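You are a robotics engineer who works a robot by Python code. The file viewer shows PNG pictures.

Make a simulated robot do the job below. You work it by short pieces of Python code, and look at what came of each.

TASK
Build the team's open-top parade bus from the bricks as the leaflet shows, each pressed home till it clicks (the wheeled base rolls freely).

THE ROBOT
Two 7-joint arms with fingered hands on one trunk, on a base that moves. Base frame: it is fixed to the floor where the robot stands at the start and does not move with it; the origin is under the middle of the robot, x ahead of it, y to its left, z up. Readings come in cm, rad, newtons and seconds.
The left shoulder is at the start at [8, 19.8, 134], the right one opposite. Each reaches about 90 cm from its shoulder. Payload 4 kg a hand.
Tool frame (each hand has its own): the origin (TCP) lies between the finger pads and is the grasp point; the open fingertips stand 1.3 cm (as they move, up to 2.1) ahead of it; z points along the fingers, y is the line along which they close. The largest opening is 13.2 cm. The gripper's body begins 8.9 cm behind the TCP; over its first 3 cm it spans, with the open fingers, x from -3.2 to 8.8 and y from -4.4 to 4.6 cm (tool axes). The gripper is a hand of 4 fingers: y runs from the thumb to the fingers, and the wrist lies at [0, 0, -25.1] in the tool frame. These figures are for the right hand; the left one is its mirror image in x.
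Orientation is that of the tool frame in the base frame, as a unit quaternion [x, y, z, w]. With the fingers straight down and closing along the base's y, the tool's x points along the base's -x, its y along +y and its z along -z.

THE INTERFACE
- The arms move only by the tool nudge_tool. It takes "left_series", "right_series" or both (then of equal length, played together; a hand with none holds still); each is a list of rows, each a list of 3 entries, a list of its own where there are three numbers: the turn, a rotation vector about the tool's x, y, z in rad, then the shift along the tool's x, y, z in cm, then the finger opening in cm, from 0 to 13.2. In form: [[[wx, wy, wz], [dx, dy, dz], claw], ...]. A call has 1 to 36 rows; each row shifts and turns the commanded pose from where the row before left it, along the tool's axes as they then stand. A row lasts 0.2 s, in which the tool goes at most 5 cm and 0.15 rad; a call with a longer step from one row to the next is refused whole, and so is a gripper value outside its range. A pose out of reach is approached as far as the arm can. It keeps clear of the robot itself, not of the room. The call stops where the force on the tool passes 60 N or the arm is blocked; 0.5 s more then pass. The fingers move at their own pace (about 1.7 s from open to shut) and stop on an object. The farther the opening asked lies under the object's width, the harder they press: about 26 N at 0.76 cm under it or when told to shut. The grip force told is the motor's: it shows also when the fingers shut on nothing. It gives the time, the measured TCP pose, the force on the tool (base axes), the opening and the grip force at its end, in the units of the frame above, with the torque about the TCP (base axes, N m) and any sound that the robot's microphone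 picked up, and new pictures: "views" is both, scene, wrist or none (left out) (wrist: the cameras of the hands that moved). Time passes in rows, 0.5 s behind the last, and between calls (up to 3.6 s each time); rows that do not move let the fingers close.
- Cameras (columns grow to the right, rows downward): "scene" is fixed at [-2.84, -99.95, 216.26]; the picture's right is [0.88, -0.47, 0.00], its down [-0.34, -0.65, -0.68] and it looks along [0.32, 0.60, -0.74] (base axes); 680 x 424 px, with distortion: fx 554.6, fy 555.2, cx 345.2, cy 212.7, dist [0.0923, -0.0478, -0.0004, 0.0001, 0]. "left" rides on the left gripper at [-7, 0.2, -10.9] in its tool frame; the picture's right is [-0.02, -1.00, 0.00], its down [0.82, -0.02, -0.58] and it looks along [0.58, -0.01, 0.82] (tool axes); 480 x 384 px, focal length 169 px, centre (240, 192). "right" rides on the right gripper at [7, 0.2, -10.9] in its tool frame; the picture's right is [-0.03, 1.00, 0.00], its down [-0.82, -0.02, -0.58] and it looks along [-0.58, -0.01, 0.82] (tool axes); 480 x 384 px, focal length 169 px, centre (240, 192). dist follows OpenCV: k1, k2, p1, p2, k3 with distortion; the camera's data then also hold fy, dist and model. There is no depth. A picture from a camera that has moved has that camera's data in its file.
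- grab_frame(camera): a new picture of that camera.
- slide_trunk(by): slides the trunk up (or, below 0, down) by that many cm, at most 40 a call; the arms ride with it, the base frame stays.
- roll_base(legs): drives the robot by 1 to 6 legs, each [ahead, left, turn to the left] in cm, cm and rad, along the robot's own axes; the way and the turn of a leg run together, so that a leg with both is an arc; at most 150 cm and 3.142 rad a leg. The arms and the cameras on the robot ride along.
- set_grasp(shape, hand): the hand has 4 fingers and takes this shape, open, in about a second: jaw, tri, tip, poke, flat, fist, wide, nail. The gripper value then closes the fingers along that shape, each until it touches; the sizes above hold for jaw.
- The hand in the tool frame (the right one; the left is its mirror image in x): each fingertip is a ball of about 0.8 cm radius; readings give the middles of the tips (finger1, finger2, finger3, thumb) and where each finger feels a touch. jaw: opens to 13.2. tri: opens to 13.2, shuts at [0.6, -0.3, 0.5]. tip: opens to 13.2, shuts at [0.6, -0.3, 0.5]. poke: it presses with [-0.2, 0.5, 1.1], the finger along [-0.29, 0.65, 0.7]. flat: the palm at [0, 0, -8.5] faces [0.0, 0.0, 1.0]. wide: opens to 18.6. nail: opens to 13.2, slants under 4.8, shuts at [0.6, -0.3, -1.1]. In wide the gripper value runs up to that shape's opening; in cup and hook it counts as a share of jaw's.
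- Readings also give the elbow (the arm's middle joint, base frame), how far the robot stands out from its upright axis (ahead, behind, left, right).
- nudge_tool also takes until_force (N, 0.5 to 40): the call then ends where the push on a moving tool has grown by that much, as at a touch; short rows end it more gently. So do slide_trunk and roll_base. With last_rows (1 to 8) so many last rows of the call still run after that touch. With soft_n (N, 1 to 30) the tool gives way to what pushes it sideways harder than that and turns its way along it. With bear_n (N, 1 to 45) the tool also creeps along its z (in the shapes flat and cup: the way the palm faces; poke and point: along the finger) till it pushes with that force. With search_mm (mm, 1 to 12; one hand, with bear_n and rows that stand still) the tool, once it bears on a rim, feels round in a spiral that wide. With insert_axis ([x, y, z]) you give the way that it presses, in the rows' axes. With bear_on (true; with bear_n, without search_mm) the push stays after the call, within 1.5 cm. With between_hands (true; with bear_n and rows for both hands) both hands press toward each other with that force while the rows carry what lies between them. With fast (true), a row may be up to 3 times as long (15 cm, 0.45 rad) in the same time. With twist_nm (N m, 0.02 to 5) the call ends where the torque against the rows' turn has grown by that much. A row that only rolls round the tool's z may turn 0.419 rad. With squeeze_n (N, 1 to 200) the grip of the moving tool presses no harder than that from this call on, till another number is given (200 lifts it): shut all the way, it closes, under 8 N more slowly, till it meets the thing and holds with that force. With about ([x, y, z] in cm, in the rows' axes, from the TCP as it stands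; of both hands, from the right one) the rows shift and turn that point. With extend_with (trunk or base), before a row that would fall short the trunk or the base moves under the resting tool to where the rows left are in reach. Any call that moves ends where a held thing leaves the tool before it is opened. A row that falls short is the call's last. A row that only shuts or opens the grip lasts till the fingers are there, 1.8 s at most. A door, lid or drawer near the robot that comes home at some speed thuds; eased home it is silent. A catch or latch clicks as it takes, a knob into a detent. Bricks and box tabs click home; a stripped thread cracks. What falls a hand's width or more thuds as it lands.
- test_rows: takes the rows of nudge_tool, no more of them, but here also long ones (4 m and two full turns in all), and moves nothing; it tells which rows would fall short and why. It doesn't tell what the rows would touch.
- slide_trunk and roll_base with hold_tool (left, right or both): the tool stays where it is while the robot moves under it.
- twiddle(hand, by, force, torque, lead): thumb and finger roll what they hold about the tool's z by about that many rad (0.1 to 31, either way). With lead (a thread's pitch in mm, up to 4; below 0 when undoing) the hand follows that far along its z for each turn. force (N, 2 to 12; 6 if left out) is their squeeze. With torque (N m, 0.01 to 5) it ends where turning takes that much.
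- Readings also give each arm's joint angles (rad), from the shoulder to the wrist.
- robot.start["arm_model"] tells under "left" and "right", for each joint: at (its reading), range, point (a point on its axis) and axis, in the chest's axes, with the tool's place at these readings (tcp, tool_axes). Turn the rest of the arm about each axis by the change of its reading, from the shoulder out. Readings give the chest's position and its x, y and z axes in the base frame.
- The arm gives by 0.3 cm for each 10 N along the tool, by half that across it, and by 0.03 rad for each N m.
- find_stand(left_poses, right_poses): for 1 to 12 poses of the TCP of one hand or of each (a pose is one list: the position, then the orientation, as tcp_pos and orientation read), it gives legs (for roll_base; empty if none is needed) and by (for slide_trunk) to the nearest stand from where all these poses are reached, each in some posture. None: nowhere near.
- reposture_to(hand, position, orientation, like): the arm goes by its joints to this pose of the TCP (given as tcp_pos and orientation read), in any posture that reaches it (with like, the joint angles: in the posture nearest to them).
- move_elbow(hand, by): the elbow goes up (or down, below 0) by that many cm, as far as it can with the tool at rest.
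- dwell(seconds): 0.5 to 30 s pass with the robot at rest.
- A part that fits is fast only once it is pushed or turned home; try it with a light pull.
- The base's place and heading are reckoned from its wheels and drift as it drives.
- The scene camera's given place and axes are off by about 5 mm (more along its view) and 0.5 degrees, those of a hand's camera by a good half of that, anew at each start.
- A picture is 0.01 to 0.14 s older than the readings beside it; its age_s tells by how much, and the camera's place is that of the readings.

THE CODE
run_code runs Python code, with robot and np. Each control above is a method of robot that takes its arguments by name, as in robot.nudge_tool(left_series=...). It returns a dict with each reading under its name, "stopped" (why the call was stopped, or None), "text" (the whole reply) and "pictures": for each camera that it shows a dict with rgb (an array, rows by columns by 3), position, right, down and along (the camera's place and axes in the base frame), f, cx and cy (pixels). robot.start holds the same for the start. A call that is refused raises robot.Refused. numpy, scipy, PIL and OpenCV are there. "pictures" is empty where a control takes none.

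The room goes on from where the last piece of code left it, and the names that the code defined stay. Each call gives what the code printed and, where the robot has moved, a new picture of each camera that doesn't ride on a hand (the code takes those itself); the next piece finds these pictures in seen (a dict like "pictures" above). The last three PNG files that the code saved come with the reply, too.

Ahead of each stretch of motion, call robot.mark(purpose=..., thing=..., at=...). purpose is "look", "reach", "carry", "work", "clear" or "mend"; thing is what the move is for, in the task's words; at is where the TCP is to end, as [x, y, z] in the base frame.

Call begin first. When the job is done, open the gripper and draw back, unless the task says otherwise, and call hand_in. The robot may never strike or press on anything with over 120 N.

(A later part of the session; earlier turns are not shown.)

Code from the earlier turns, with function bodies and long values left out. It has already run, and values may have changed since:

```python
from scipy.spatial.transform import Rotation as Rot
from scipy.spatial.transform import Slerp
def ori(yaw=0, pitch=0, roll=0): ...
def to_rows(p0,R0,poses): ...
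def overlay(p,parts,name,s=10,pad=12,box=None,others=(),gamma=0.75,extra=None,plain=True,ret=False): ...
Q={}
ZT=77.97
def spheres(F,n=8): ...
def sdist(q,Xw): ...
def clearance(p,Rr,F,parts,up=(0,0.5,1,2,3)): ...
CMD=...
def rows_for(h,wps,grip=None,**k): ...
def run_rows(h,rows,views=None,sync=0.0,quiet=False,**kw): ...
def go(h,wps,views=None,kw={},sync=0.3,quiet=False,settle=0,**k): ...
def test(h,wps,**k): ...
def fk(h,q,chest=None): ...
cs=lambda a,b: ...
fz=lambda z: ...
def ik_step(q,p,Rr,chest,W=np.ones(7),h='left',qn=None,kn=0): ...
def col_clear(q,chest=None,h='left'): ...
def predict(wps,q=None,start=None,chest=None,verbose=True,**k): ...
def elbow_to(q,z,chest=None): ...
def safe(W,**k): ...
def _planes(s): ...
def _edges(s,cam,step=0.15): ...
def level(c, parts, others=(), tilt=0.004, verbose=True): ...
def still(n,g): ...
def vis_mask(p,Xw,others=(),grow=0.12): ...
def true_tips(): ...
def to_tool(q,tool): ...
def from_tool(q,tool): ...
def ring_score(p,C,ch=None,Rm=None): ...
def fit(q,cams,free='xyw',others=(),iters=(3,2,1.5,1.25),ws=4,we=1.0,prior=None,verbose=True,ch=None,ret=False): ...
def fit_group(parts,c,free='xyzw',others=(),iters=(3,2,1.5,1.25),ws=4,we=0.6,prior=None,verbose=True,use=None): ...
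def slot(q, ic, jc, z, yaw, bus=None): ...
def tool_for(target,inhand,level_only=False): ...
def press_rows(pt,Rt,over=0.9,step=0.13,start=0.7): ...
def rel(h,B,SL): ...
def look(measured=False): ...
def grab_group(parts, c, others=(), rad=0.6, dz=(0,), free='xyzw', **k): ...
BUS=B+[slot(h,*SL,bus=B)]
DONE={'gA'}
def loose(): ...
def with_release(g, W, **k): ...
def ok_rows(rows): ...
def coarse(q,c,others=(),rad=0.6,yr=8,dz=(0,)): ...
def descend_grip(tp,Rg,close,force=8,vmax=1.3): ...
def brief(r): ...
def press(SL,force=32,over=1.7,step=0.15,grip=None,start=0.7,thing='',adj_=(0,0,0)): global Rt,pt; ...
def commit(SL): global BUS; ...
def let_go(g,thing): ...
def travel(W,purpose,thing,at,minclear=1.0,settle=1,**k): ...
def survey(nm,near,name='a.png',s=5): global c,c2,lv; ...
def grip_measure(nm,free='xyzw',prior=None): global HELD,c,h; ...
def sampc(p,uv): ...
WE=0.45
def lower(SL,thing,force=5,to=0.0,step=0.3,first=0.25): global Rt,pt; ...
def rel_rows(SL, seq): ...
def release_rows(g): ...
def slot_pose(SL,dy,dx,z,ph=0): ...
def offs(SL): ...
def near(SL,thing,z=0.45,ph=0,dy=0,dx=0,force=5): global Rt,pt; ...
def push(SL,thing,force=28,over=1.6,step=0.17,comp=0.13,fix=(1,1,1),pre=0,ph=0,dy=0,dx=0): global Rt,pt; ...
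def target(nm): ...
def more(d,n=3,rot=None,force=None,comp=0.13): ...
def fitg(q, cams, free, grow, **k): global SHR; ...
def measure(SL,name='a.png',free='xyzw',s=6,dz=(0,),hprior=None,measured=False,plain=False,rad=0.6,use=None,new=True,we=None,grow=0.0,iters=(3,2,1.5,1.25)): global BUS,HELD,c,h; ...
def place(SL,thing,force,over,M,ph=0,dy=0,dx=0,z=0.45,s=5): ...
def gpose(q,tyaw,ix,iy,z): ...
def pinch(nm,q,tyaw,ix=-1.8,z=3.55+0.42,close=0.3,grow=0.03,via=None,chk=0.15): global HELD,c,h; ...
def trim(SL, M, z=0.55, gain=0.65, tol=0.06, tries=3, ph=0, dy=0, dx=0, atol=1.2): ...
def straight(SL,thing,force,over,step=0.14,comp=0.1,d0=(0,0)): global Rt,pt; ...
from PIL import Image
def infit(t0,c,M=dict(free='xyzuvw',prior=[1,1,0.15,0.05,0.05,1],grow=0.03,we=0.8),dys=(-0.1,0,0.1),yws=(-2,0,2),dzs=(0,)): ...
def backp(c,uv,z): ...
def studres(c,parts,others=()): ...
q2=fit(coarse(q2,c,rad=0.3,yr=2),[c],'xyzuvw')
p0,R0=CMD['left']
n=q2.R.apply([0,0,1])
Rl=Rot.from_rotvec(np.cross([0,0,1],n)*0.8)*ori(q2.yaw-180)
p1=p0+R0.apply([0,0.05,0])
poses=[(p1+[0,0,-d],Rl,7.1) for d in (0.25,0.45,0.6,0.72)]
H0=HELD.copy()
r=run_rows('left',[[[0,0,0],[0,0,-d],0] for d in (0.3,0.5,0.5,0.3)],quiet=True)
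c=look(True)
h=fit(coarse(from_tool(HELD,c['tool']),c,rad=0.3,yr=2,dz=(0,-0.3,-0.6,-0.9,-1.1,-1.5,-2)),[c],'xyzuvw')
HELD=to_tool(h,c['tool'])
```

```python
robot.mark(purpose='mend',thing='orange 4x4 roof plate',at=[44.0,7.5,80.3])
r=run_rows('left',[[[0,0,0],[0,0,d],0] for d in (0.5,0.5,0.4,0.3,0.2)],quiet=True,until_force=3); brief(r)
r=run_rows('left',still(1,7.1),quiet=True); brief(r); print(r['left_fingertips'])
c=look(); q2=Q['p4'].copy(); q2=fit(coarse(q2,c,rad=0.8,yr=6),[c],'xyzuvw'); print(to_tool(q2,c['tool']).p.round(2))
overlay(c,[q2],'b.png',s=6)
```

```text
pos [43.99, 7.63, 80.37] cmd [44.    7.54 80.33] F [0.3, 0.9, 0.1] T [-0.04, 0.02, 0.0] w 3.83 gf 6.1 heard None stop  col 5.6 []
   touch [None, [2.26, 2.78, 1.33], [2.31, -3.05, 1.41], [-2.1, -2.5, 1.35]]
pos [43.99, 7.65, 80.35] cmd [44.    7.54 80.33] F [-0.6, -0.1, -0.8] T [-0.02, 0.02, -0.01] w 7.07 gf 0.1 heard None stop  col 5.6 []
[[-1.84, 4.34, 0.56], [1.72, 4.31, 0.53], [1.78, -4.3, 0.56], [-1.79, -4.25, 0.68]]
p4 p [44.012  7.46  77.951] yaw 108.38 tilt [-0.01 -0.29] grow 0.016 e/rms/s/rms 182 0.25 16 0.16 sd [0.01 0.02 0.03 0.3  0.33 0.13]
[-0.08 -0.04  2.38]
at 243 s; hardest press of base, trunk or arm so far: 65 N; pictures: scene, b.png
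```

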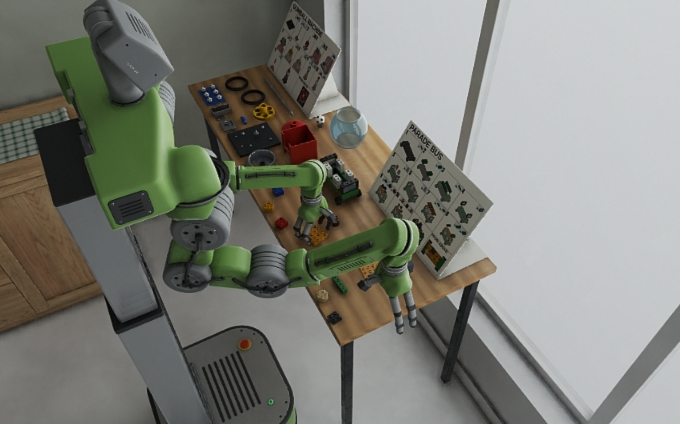

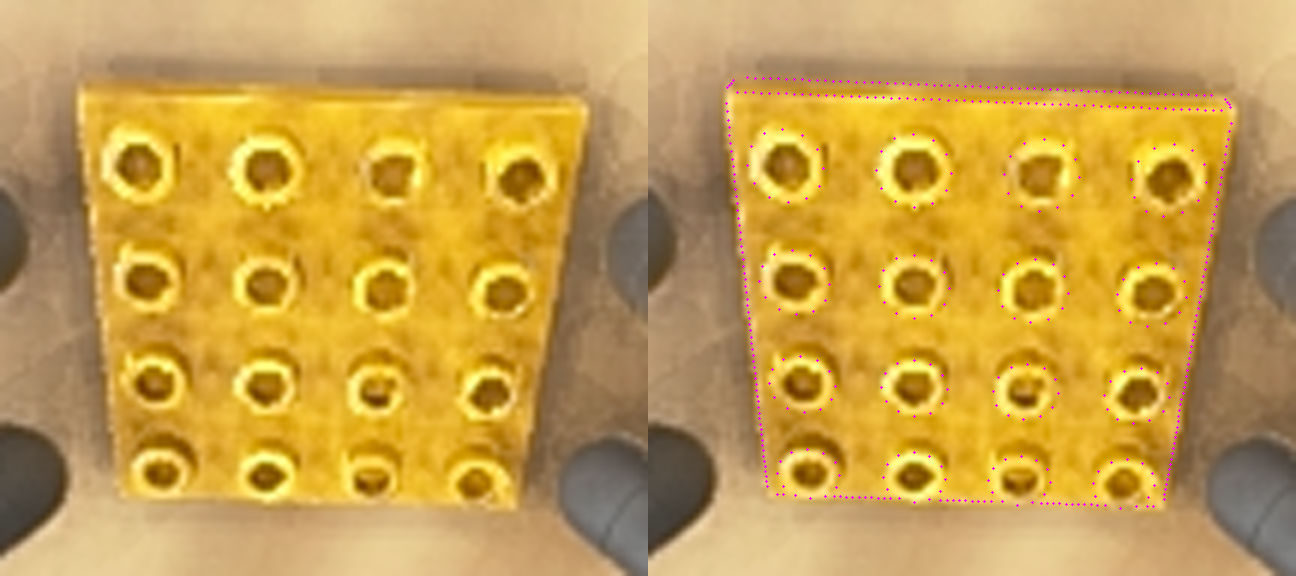

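```python
t=HELD.copy(); t.p=np.array([-0.8,0.0,1.62]); t.R=ori(-180).inv()*Rot.identity()
lvl=q2.copy(); n=q2.R.apply([0,0,1]); lvl.R=Rot.from_rotvec(np.cross([0,0,1],n)*0.7)*Rot.from_euler('z',q2.yaw,degrees=True)
tp,Rg=tool_for(lvl,t); p0,R0=CMD['left']; print(tp-p0,np.degrees((Rg*R0.inv()).as_rotvec()))
sl=Slerp([0,1],Rot.concatenate([R0,Rg]))
poses=[(np.r_[(p0+(tp-p0)*a)[:2],p0[2]+(tp[2]-p0[2])*b],sl(a),7.1) for a,b in [(0.4,0.1),(0.85,0.35),(1,0.7),(1,1)]]
r=run_rows('left',to_rows(p0,R0,poses),quiet=True,until_force=4); brief(r); print(r['left_fingertips'])
c=look(); q3=fit(coarse(q2,c,rad=0.3,yr=2),[c],'xyzuvw'); print(to_tool(q3,c['tool']).p.round(2), np.degrees((to_tool(q3,c['tool']).R*t.R.inv()).as_rotvec()).round(2))
```

```text
[-0.24361565  0.6761157  -0.75627909] [-0.02107601  0.39947139 -0.45371472]
pos [43.69, 8.29, 79.68] cmd [43.76  8.21 79.57] F [0.5, 0.1, 0.3] T [0.0, 0.0, -0.01] w 7.08 gf 0.1 heard None stop  col 5.4 []
[[-1.81, 4.32, 0.49], [1.72, 4.31, 0.53], [1.78, -4.3, 0.56], [-1.79, -4.25, 0.68]]
p4 p [44.004  7.562 77.958] yaw 108.35 tilt [ 0.3  -0.21] grow 0.016 e/rms/s/rms 178 0.28 16 0.12 sd [0.01 0.01 0.02 0.28 0.27 0.1 ]
[-0.7   0.02  1.61] [0.29 0.1  0.03]
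at 244 s; hardest press of base, trunk or arm so far: 65 N; pictures: scene
```

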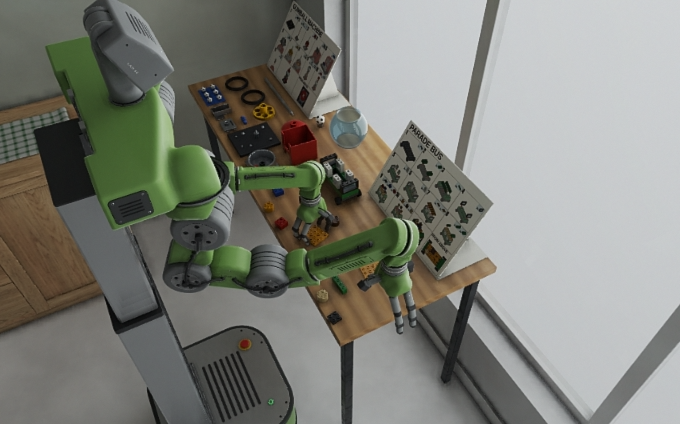

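```python
r=run_rows('left',[[[0,0,0],[0.07,0,0.03],7.1]]+still(2,0),quiet=True,squeeze_n=7.5); brief(r); print(r['left_fingertips'])
c=look(True); h=fit(coarse(q3,c,rad=0.3,yr=2),[c],'xyzuvw'); HELD=to_tool(h,c['tool']); print(HELD.p.round(2))
overlay(c,[h],'b.png',s=6)
```

```text
pos [43.73, 8.27, 79.76] cmd [43.74  8.28 79.54] F [0.0, -0.8, 4.1] T [-0.03, 0.0, -0.01] w 5.28 gf 4.4 heard None stop  col 5.4 []
   touch [[-1.77, 3.16, 0.98], [1.78, 2.92, 0.83], [1.73, -3.02, 0.94], [-1.7, -2.93, 0.83]]
[[-1.74, 3.53, 0.5], [1.79, 3.41, 0.46], [1.84, -3.36, 0.45], [-1.76, -3.41, 0.47]]
p4 p [44.075  7.624 78.012] yaw 108.75 tilt [ 0.55 -0.23] grow 0.011 e/rms/s/rms 131 0.31 12 0.12 sd [0.01 0.02 0.03 0.31 0.4  0.13]
[-0.72  0.12  1.75]
at 246 s; hardest press of base, trunk or arm so far: 65 N; pictures: scene, b.png
```

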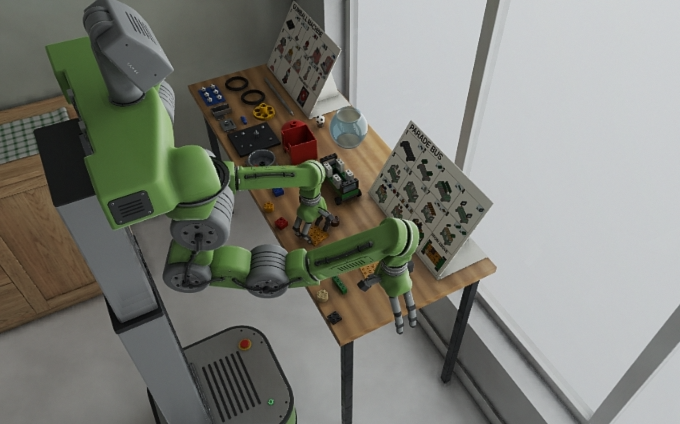

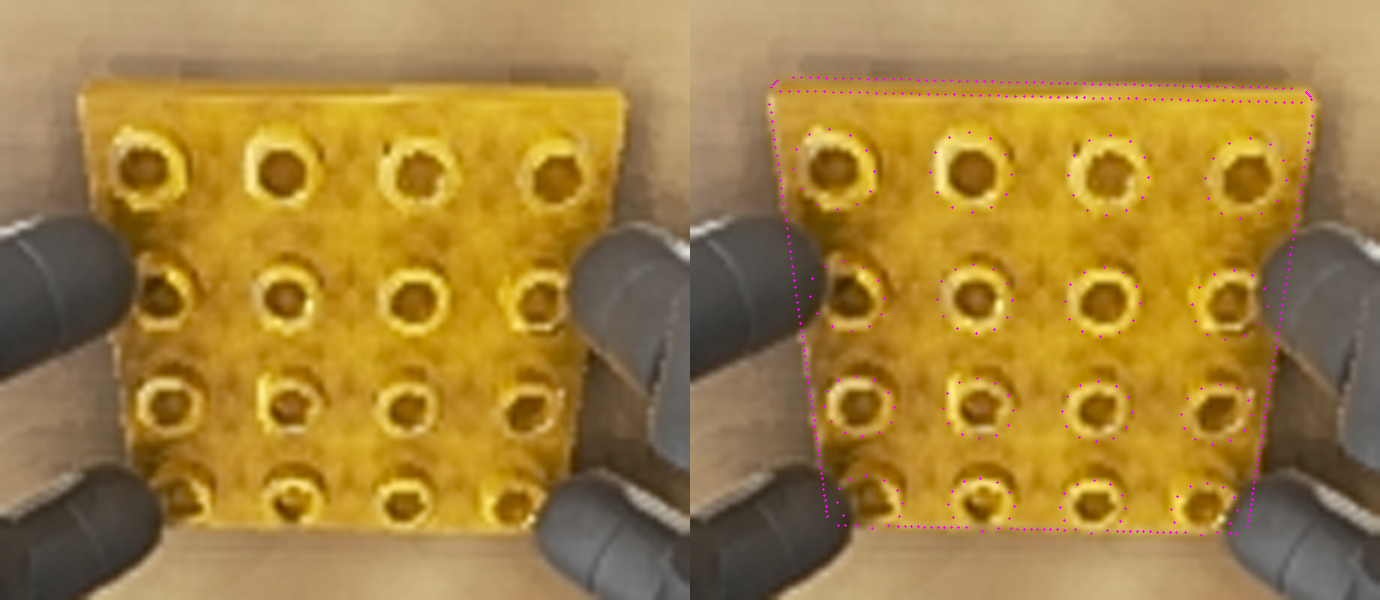

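```python
r=run_rows('left',still(2,0),quiet=True,squeeze_n=13); brief(r); print(r['left_fingertips'])
c=look(True); h=fit(from_tool(HELD,c['tool']),[c],'xyzuvw'); HELD=to_tool(h,c['tool']); print(HELD.p.round(2))
if r['left_gripper_width']>4.9:
    robot.mark(purpose='carry',thing='orange 4x4 roof plate',at=[43.75,8.3,80.9])
    r=run_rows('left',[[[0,0,0],[0,0,-d],0] for d in (0.25,0.35,0.4,0.3)]+still(3,0),quiet=True); brief(r); print(r['left_fingertips'])
    c=look(True); h=fit(coarse(from_tool(HELD,c['tool']),c,rad=0.3,yr=2,dz=(0,-0.3,-0.6,-0.9,-1.1)),[c],'xyzuvw'); HELD=to_tool(h,c['tool']); print(HELD.p.round(2))
overlay(c,[h],'b.png',s=6)
```

```text
pos [43.73, 8.27, 79.79] cmd [43.74  8.28 79.54] F [-0.4, -0.5, 3.9] T [0.0, -0.05, -0.02] w 5.2 gf 4.7 heard None stop  col 5.4 []
   touch [[-1.84, 3.06, 1.11], [1.87, 2.89, 0.76], [1.77, -2.96, 0.91], [-1.64, -2.88, 0.84]]
[[-1.74, 3.53, 0.5], [1.79, 3.41, 0.46], [1.84, -3.36, 0.45], [-1.9, -3.38, 0.5]]
p4 p [44.068  7.622 77.995] yaw 108.85 tilt [ 0.57 -0.25] grow 0.007 e/rms/s/rms 133 0.31 12 0.13 sd [0.01 0.02 0.03 0.36 0.41 0.14]
[-0.72  0.11  1.79]
pos [43.73, 8.12, 80.57] cmd [43.73  8.12 80.57] F [-0.6, 0.5, 0.3] T [0.01, 0.02, -0.02] w 3.96 gf 11.1 heard None stop stopped in row 5 (left hand): the held thing left the tool; the comman col 5.4 []
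   touch [[-1.5, 2.56, 1.26], [1.74, 2.58, 1.26], [1.65, -3.24, 1.41], None]
[[-1.82, 2.64, 0.41], [1.85, 2.64, 0.43], [1.83, -3.13, 0.49], [-1.87, -2.13, 0.34]]
p4 p [43.606  7.339 78.183] yaw 107.93 tilt [-0.59 -0.97] grow 0.010 e/rms/s/rms 123 0.3 10 0.17 sd [0.01 0.02 0.03 0.37 0.51 0.17]
[-0.71 -0.37  2.38]
at 248 s; hardest press of base, trunk or arm so far: 65 N; pictures: scene, b.png
```

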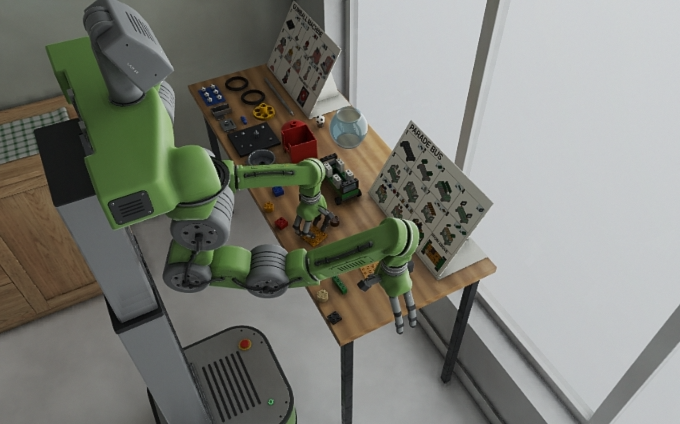

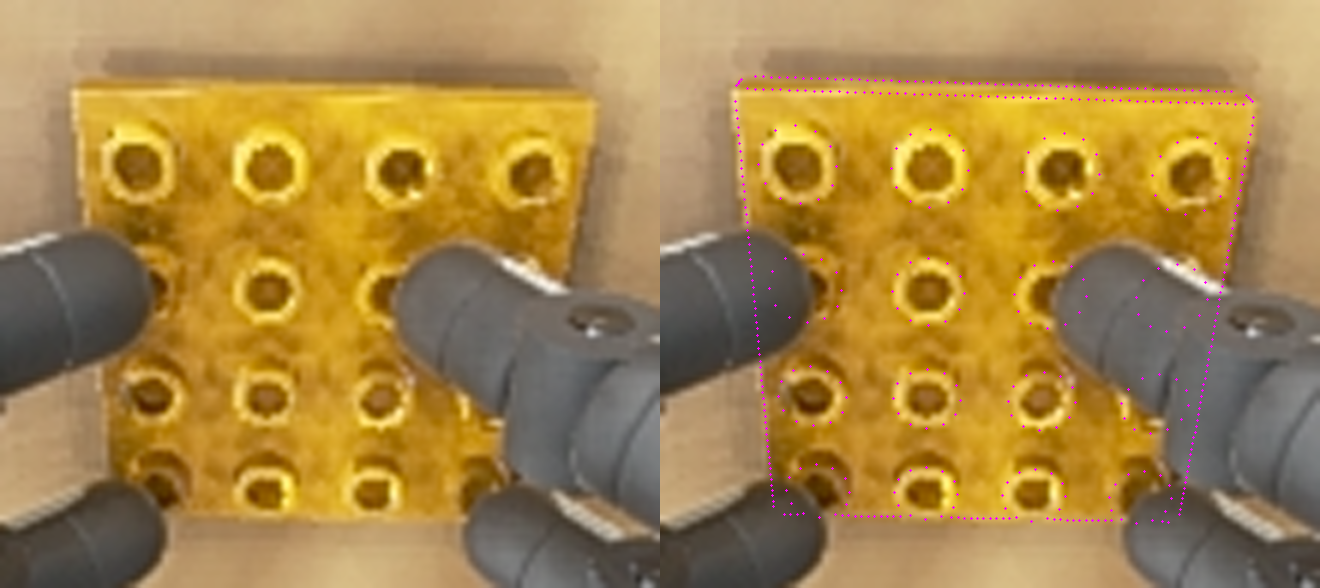

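```python
robot.mark(purpose='mend',thing='orange 4x4 roof plate',at=[44.2,5.7,80.15])
r=run_rows('left',[[[0,0,0],[0,0,0.22],0]]+still(1,6.0),quiet=True); brief(r)
c=look(); q2=h.copy(); q2.p[2]=ZT; q2=fit(coarse(q2,c,rad=0.5,yr=4),[c],'xyzuvw'); print(to_tool(q2,c['tool']).p.round(2))
t=HELD.copy(); t.p=np.array([1.8,0.0,2.13]); t.R=ori(-180).inv()*Rot.identity()
lvl=q2.copy(); n=q2.R.apply([0,0,1]); lvl.R=Rot.from_rotvec(np.cross([0,0,1],n)*0.5)*Rot.from_euler('z',q2.yaw,degrees=True)
tp,Rg=tool_for(lvl,t); p0,R0=CMD['left']; print(tp-p0,np.degrees((Rg*R0.inv()).as_rotvec()))
sl=Slerp([0,1],Rot.concatenate([R0,Rg])); dy=R0.inv().apply(tp-p0)[1]
poses=[(np.r_[(p0+(tp-p0)*a+R0.apply([0,dy*(min(1,a*4)-a),0]))[:2],p0[2]+(tp[2]-p0[2])*b],sl(a),6.0) for a,b in [(0.15,0),(0.45,0),(0.75,0.2),(0.93,0.6),(1,1)]]
r=run_rows('left',to_rows(p0,R0,poses),quiet=True,until_force=4); brief(r); print(r['left_fingertips'])
c=look(); q3=fit(coarse(q2,c,rad=0.3,yr=2),[c],'xyzuvw'); print(to_tool(q3,c['tool']).p.round(2), np.degrees((to_tool(q3,c['tool']).R*t.R.inv()).as_rotvec()).round(2))
overlay(c,[q3],'b.png',s=6,pad=25)
```

```text
pos [43.7, 8.27, 80.28] cmd [43.73  8.12 80.35] F [-0.1, 0.1, -0.2] T [0.01, 0.01, 0.01] w 6.06 gf 0.1 heard None stop  col 5.4 []
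p4 p [43.667  7.333 78.036] yaw 107.32 tilt [ 0.08 -0.33] grow 0.012 e/rms/s/rms 150 0.28 14 0.13 sd [0.01 0.02 0.03 0.3  0.33 0.12]
[-0.74 -0.31  2.31]
[ 0.47421127 -2.51270657 -0.18955159] [-0.04117109  0.04768638 -1.06268986]
pos [44.24, 5.67, 80.22] cmd [44.2   5.61 80.16] F [-0.4, 0.3, 0.8] T [0.0, -0.02, 0.04] w 5.98 gf 0.0 heard None stop  col 6.1 []
[[-1.7, 3.79, 0.54], [1.76, 3.75, 0.5], [1.82, -3.84, 0.58], [-1.86, -3.77, 0.52]]
p4 p [43.693  7.353 78.014] yaw 107.32 tilt [-0.05  0.2 ] grow 0.017 e/rms/s/rms 167 0.29 16 0.13 sd [0.01 0.02 0.03 0.25 0.28 0.14]
[1.81 0.03 2.15] [ 0.02 -0.38 -0.  ]
at 251 s; hardest press of base, trunk or arm so far: 65 N; pictures: scene, b.png
```

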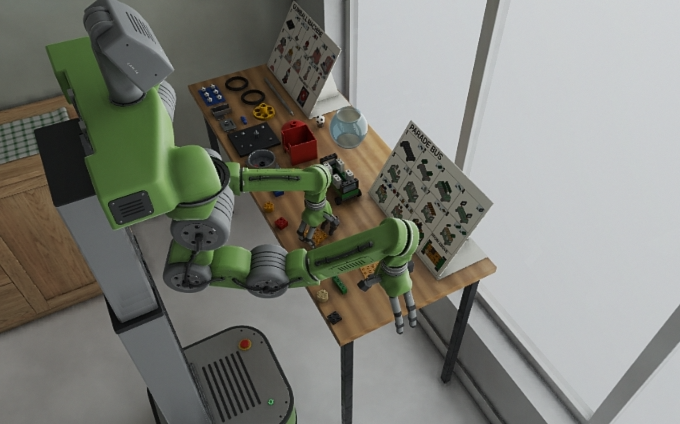

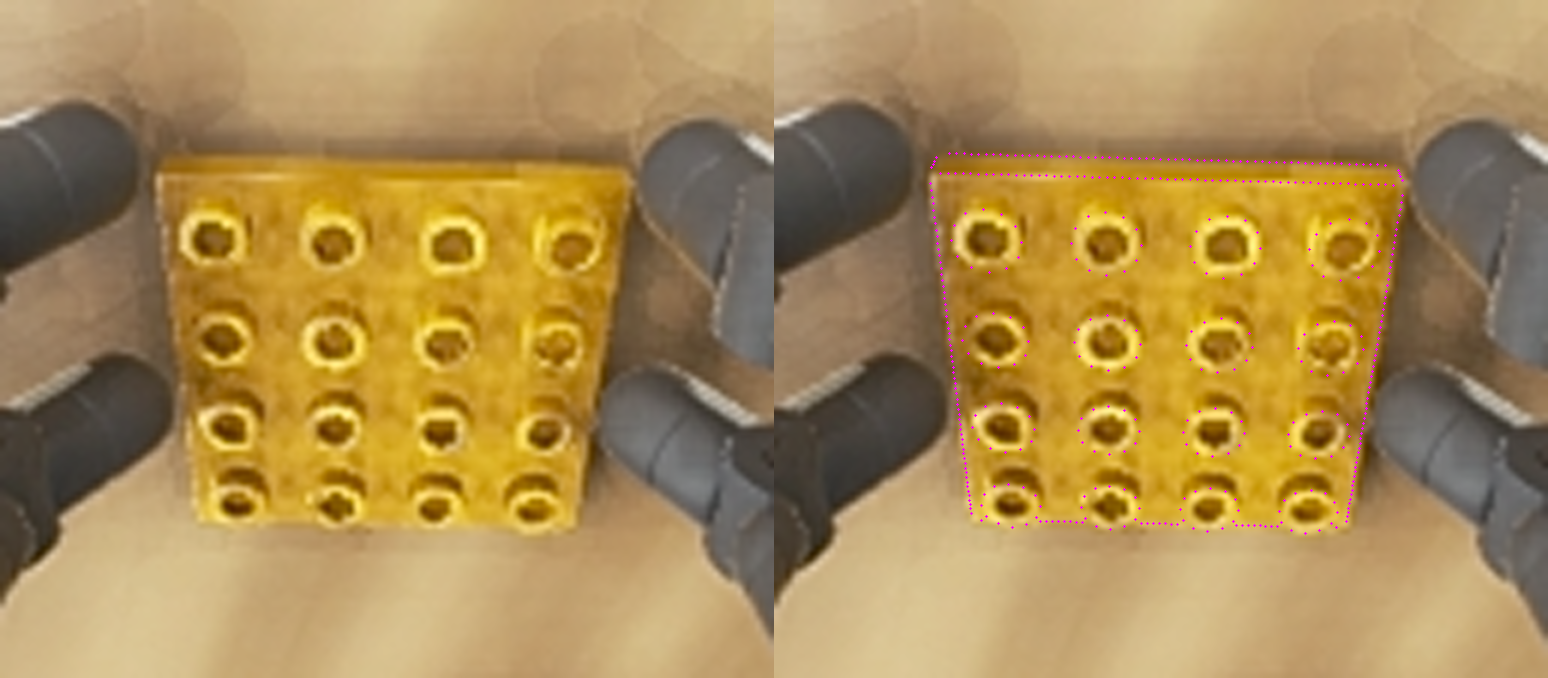

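```python
r=run_rows('left',still(2,3.0),quiet=True,squeeze_n=7.5); brief(r); print(r['left_fingertips'])
c=look(True); h=fit(coarse(q3,c,rad=0.3,yr=2),[c],'xyzuvw'); HELD=to_tool(h,c['tool']); print(HELD.p.round(2))
overlay(c,[h],'b.png',s=6,pad=25)
```

```text
pos [44.16, 5.75, 80.27] cmd [44.2   5.61 80.16] F [-0.7, 0.9, 3.0] T [0.07, 0.01, 0.02] w 3.12 gf 0.1 heard None stop  col 6.1 []
   touch [None, [1.87, 2.69, 1.49], [1.89, -2.67, 1.38], None]
[[-1.78, 2.11, 0.49], [1.79, 2.69, 0.58], [1.82, -2.76, 0.67], [-1.87, -2.34, 0.4]]
p4 p [43.67   7.568 77.937] yaw 107.23 tilt [ 0.74 -0.15] grow -0.005 e/rms/s/rms 78 0.29 10 0.12 sd [0.02 0.05 0.06 0.42 0.55 0.19]
[1.87 0.06 2.34]
at 253 s; hardest press of base, trunk or arm so far: 65 N; pictures: scene, b.png
```

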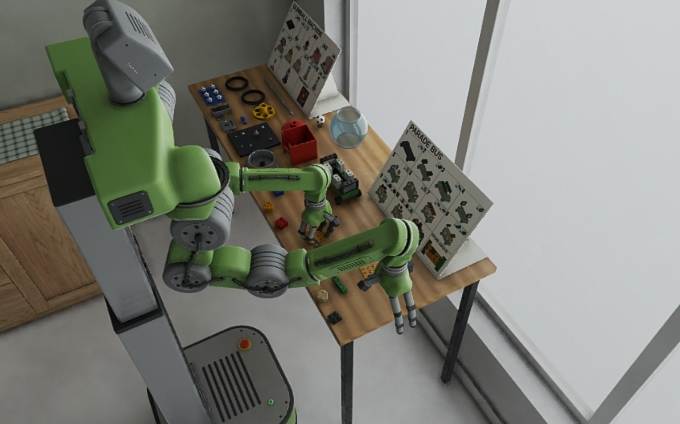

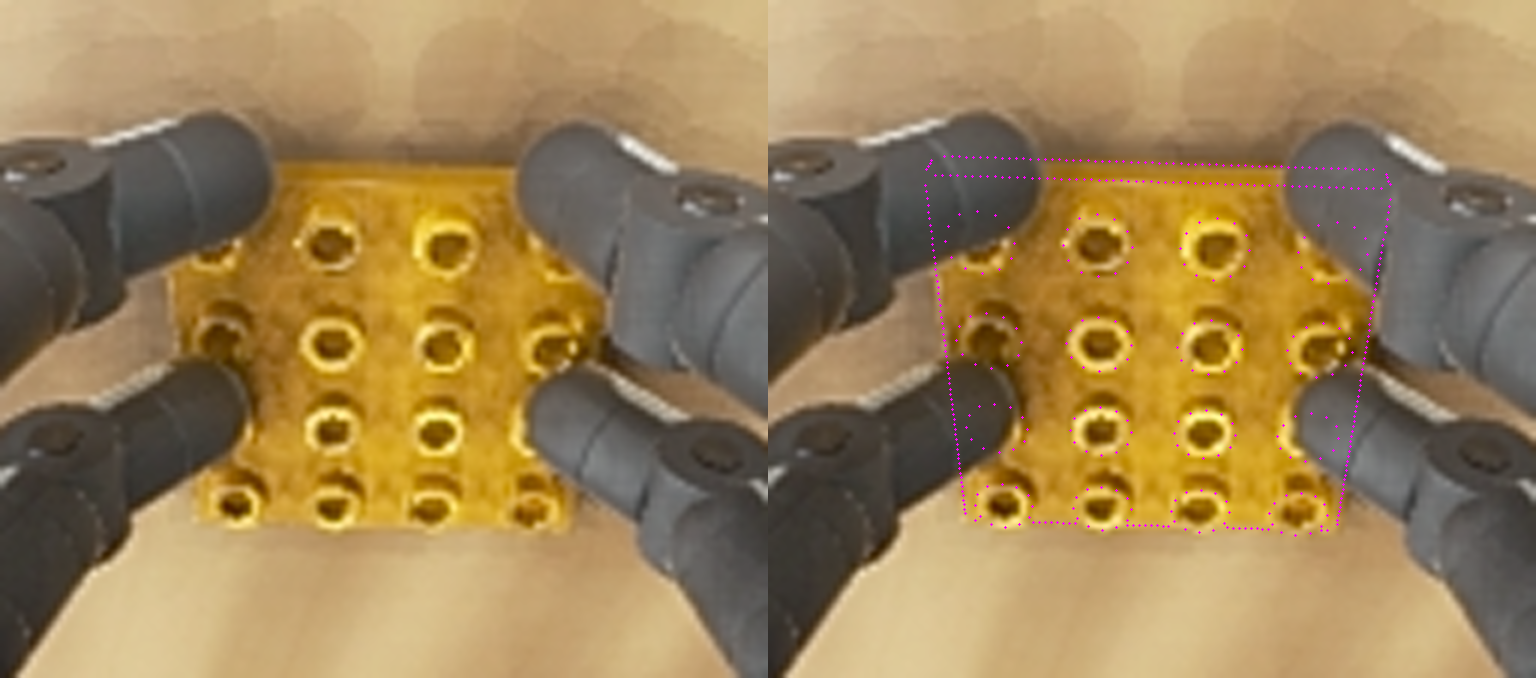

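```python
r=run_rows('left',still(2,0),quiet=True,squeeze_n=12); brief(r); print(r['left_fingertips'])
c=look(True); h=fit(from_tool(HELD,c['tool']),[c],'xyzuvw'); HELD=to_tool(h,c['tool']); print(HELD.p.round(2))
if r['left_fingertips'][1][1]>2.4 and r['left_fingertips'][2][1]<-2.4:
    robot.mark(purpose='carry',thing='orange 4x4 roof plate',at=[44.2,5.6,81.5])
    r=run_rows('left',[[[0,0,0],[0,0,-d],0] for d in (0.25,0.35,0.4,0.3)]+still(3,0),quiet=True); brief(r); print(r['left_fingertips'])
    c=look(True); h=fit(coarse(from_tool(HELD,c['tool']),c,rad=0.3,yr=2,dz=(0,-0.3,-0.6,-0.9,-1.1)),[c],'xyzuvw'); HELD=to_tool(h,c['tool']); print(HELD.p.round(2))
overlay(c,[h],'b.png',s=6,pad=25)
```

```text
pos [44.19, 5.78, 80.2] cmd [44.2   5.61 80.16] F [0.5, -0.2, 1.4] T [0.05, 0.03, 0.03] w 1.34 gf 12.2 heard None stop  col 6.1 []
   touch [None, [1.86, 2.73, 1.43], [1.95, -2.73, 1.41], None]
[[-1.82, 0.44, 0.35], [1.75, 2.76, 0.64], [1.8, -2.84, 0.49], [-1.94, -0.53, 0.41]]
p4 p [43.724  7.56  78.004] yaw 107.06 tilt [-0.25 -0.08] grow 0.010 e/rms/s/rms 33 0.31 8 0.07 sd [0.02 0.05 0.06 0.47 0.4  0.23]
[1.83 0.08 2.2 ]
pos [44.26, 5.65, 81.5] cmd [44.21  5.6  81.46] F [-0.2, 0.2, -0.5] T [0.0, -0.01, 0.04] w 1.34 gf 11.9 heard None stop  col 6.1 []
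   touch [None, [1.81, 2.68, 1.48], [1.86, -2.67, 1.4], None]
[[-1.82, 0.44, 0.35], [1.75, 2.76, 0.64], [1.8, -2.84, 0.49], [-1.94, -0.53, 0.41]]
p4 p [43.771  7.486 79.227] yaw 106.97 tilt [-0.31 -0.41] grow -0.013 e/rms/s/rms 32 0.36 8 0.08 sd [0.02 0.06 0.07 0.56 0.45 0.25]
[1.89 0.07 2.28]
at 261 s; hardest press of base, trunk or arm so far: 65 N; pictures: scene, b.png
```

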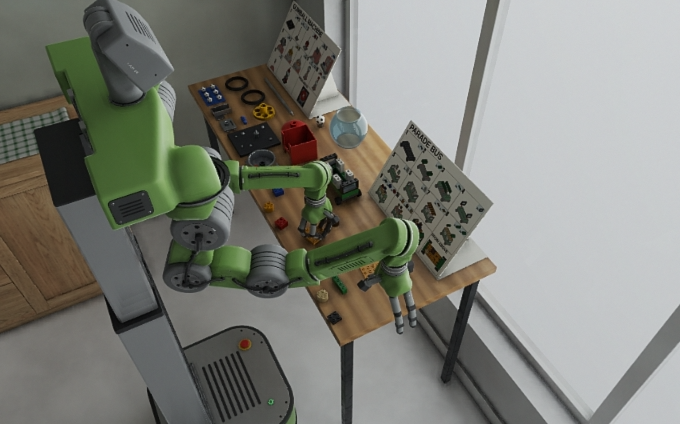

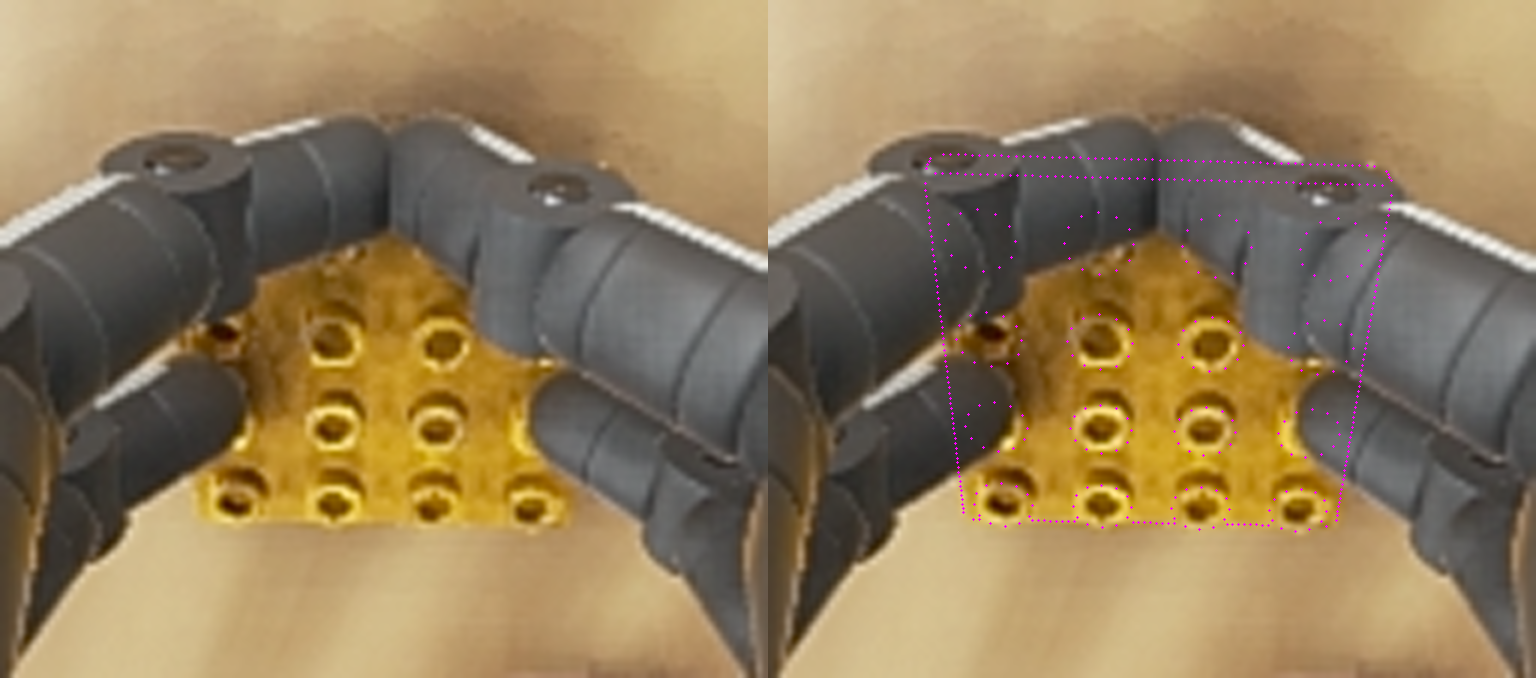

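```python
DONE.add('p4')
t=HELD.copy(); t.p=np.array([1.83,0.07,2.22]); h=fit(from_tool(t,c['tool']),[c],'xyzuvw',prior=[1,1,0.04,0.01,0.01,1],we=0.5); HELD=to_tool(h,c['tool']); print(HELD.p.round(2))
SL=(2,2,5.76,0)
pt,Rt=slot_pose(SL,0,0,0); print(pt, (Rt*ori(-88.2).inv()).as_rotvec(degrees=True))
p0,R0=CMD['left']
W=[(p0+[1,1.5,3.5],R0),(np.array([52,17,91.5]),ori(-81)),(pt+[0,0,3.6],Rt),(pt+[0,0,1.2],Rt)]
r=travel(W,'carry','orange 4x4 roof plate',pt,vmax=2.4,settle=0)
WP=dict(free='xyzuvw',hprior=[1,1,0.03,0.02,0.02,1],grow=0.015,we=0.5)
measure(SL,'a.png',**WP)
Image.fromarray(c['rgb']).resize((1200,960),Image.BICUBIC).save('b.png')
```

```text
p4 p [43.781  7.456 79.265] yaw 106.95 tilt [-0.37 -0.15] grow -0.007 e/rms/s/rms 31 0.18 8 0.08 sd [0.01 0.04 0.04 0.46 0.39 0.25]
[1.86 0.07 2.24]
[61.00871477 26.31161214 89.21323946] [0.1090586  0.29900506 0.25178872]
q [ 0.12  0.34  0.99  0.29  0.66 -2.    0.57] min column clearance 4.4 err 0.000 max dq 0.11
pos [61.05, 26.45, 90.46] cmd [61.02 26.35 90.43] F [0.6, 0.6, -0.5] T [0.0, -0.01, 0.04] w 1.33 gf 12.2 heard None stop  col 16.5 []
   touch [None, [1.84, 2.64, 1.39], [1.81, -2.76, 1.37], None]
p4 p [61.033 28.205 88.191] yaw 91.58 tilt [-0.16  0.31] grow 0.011 e/rms/s/rms 33 0.21 8 0.08 sd [0.01 0.03 0.03 0.4  0.45 0.26]
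   in hand [1.85 0.08 2.24] moved [-0.01  0.01 -0.  ]
BUS p [61.127 23.441 80.145] yaw 92.10 tilt [0. 0.] e/rms/s/rms 447 0.46 20 0.16 sd [0.01 0.   0.03 0.08]
off slot (base axes)  [ 0.081 -0.033  1.326] rot [-0.31 -0.16 -0.52]
at 267 s; hardest press of base, trunk or arm so far: 65 N; pictures: scene, a.png, b.png
```

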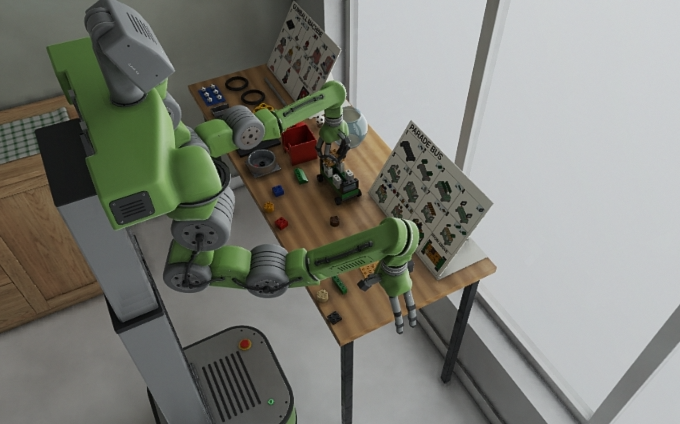

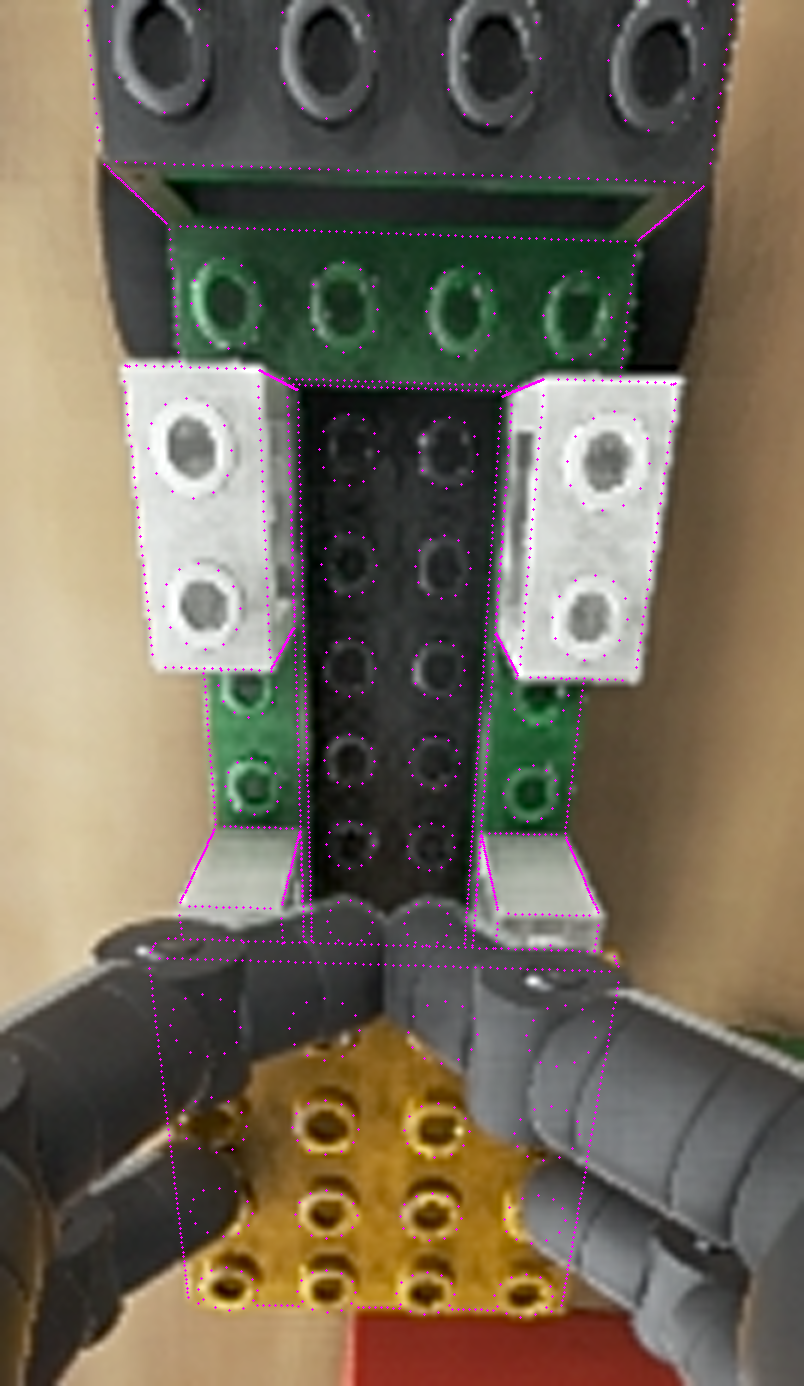

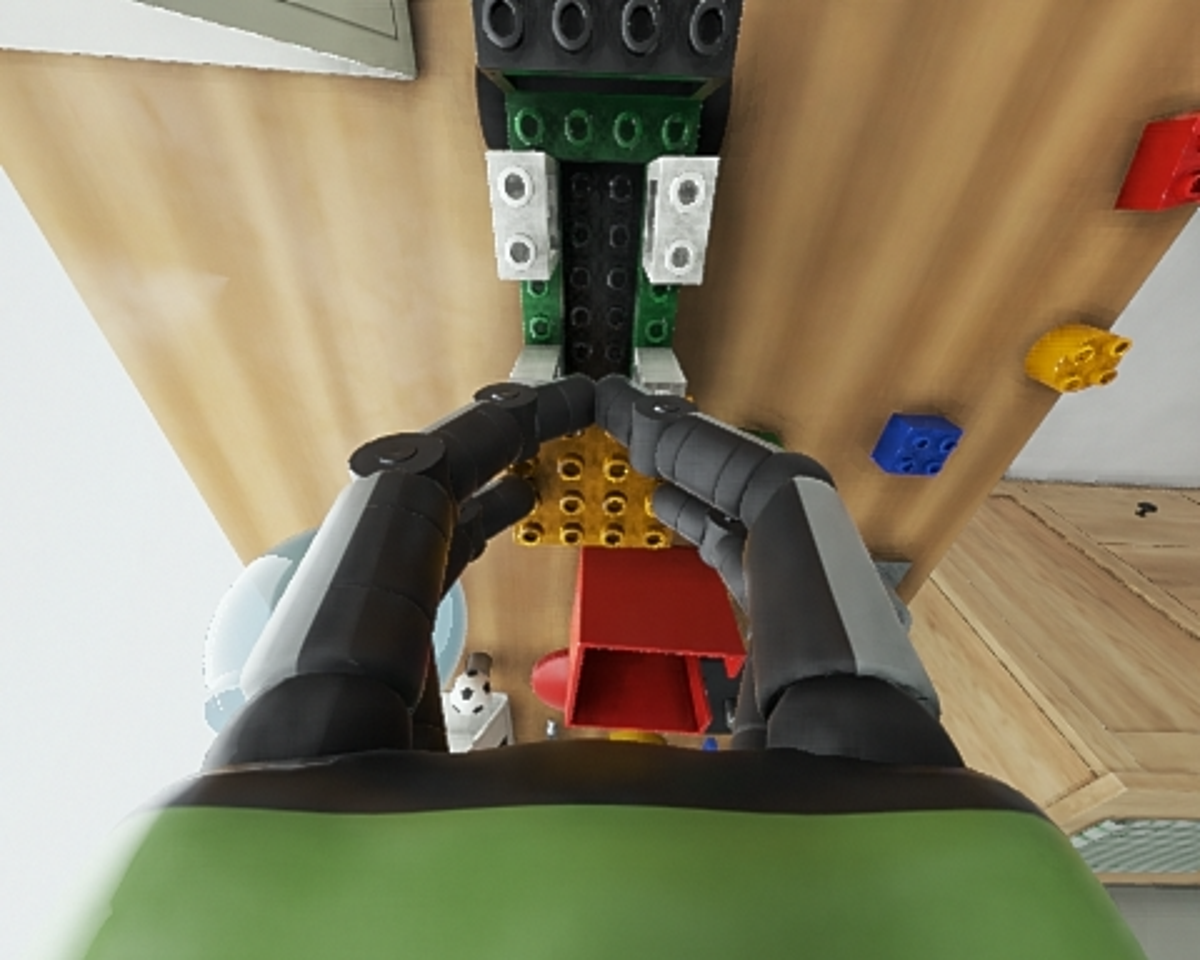

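```python
B6=fit_group([b.copy() for b in BUS],c,'xyzuvw',[h],we=WE); rel(h,B6,SL)
r=near(SL,'orange 4x4 roof plate',z=0.62,dx=0.01)
measure(SL,'a.png',**WP)
B6=fit_group([b.copy() for b in BUS],c,'xyzuvw',[h],we=WE); rel(h,B6,SL)
```

```text
BUS p [61.126 23.453 80.139] yaw 92.08 tilt [ 0.03 -0.15] e/rms/s/rms 448 0.46 20 0.16 sd [0.01 0.01 0.03 0.1  0.14 0.09]
off slot (base axes)  [ 0.077 -0.027  1.319] rot [-0.46 -0.19 -0.49]
pos [61.05, 26.37, 89.81] cmd [60.97 26.37 89.71] F [-0.1, 0.1, -0.7] T [0.0, -0.02, -0.03] w 1.33 gf 12.0 heard None stop  col 16.5 []
   touch [None, [1.83, 2.76, 1.37], [1.77, -2.69, 1.38], None]
p4 p [60.962 28.238 87.486] yaw 92.08 tilt [-0.02 -0.01] grow 0.009 e/rms/s/rms 29 0.18 8 0.09 sd [0.01 0.03 0.03 0.4  0.48 0.28]
   in hand [1.85 0.08 2.24] moved [ 0.  0. -0.]
BUS p [61.122 23.42  80.084] yaw 92.22 tilt [0. 0.] e/rms/s/rms 425 0.5 20 0.22 sd [0.01 0.01 0.03 0.09]
off slot (base axes)  [0.025 0.021 0.681] rot [ 0.01 -0.02 -0.13]
BUS p [61.117 23.398 80.098] yaw 92.21 tilt [0.05 0.23] e/rms/s/rms 424 0.49 20 0.2 sd [0.01 0.01 0.03 0.1  0.16 0.09]
off slot (base axes)  [0.024 0.016 0.687] rot [ 0.24 -0.07 -0.13]
at 271 s; hardest press of base, trunk or arm so far: 65 N; pictures: scene, a.png
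```

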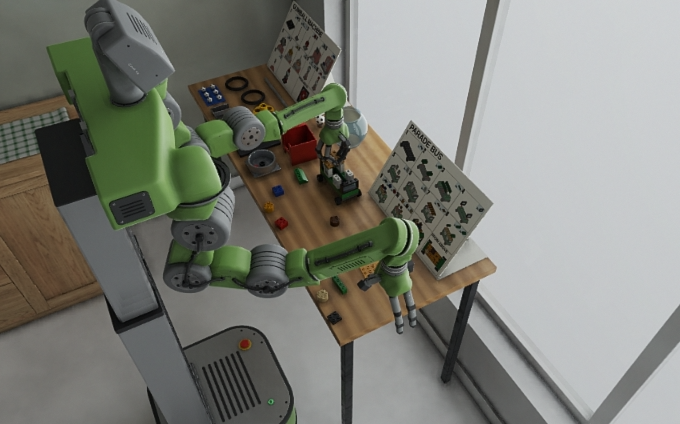

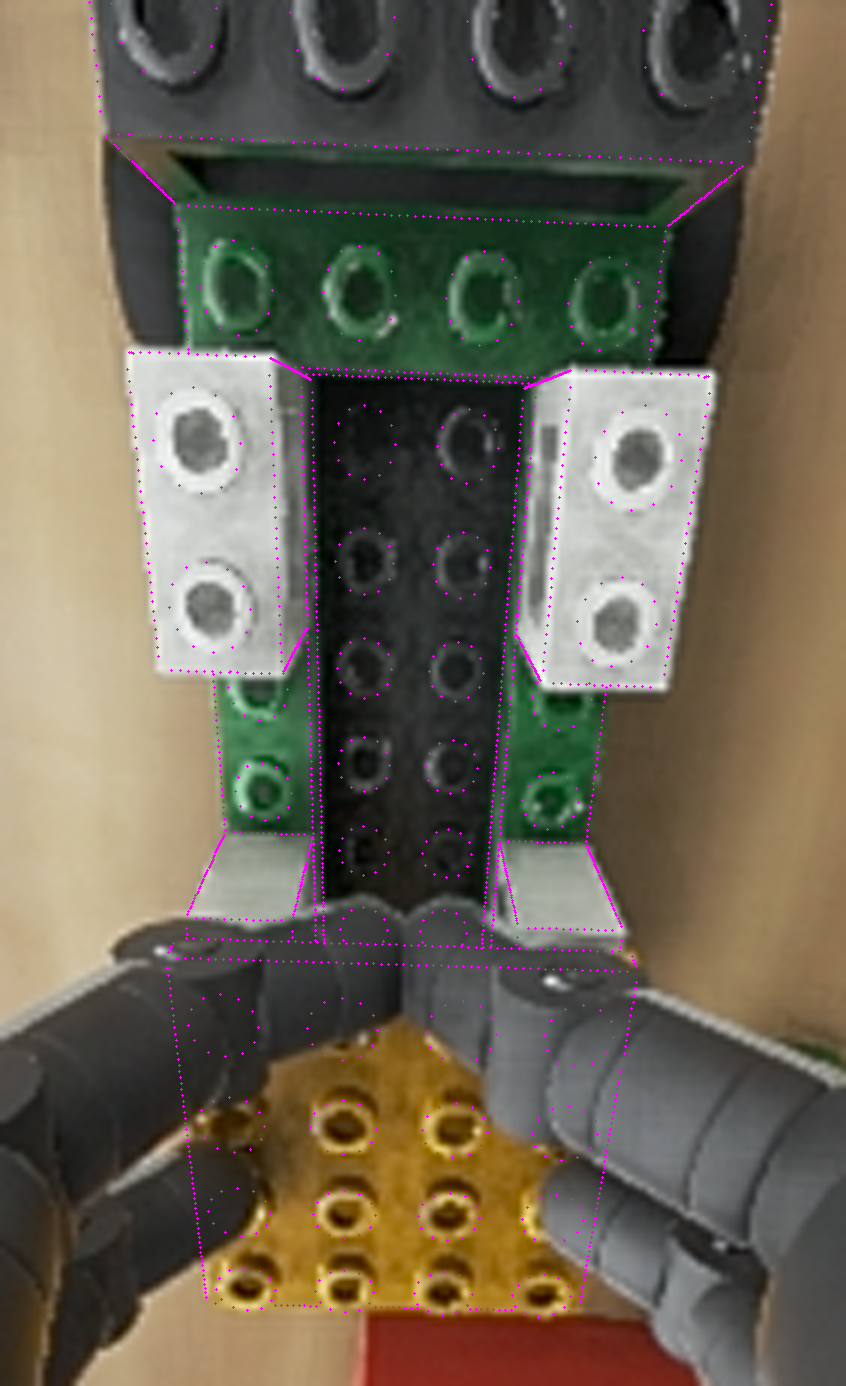

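```python
r=straight(SL,'orange 4x4 roof plate',force=32,over=2.0,step=0.17,comp=0.24,d0=(-0.02,-0.01)); print(r['left_fingertips'])
WP2=dict(WP); WP2['hprior']=[1,1,0.3,0.03,0.03,1]
t=HELD.copy(); HELD.p=HELD.p+[0,0,-0.15]
measure(SL,'a.png',measured=True,dz=(-0.2,0,0.2),**WP2)
```

```text
seat z 89.03
pos [60.95, 26.38, 88.88] cmd [60.45 26.3  87.03] F [-0.4, -0.4, 29.5] T [0.45, 0.08, -0.08] w 1.49 gf 12.7 heard click stop  col 16.4 []
   touch [None, [1.78, 2.71, 1.32], [1.67, -2.75, 1.26], None]
[[-1.82, 0.44, 0.35], [1.76, 2.86, 0.47], [1.84, -2.79, 0.38], [-1.94, -0.53, 0.41]]
p4 p [61.024 28.238 86.909] yaw 92.49 tilt [0.88 0.45] grow 0.001 e/rms/s/rms 29 0.17 8 0.09 sd [0.01 0.06 0.07 0.53 0.52 0.27]
   in hand [1.82 0.14 2.  ] moved [-0.03  0.06 -0.08]
BUS p [61.165 23.433 80.177] yaw 92.30 tilt [0. 0.] e/rms/s/rms 402 0.48 19 0.38 sd [0.01 0.01 0.03 0.1 ]
off slot (base axes)  [0.052 0.008 0.012] rot [-0.45  0.88  0.19]
at 275 s; hardest press of base, trunk or arm so far: 65 N; pictures: scene, a.png
```

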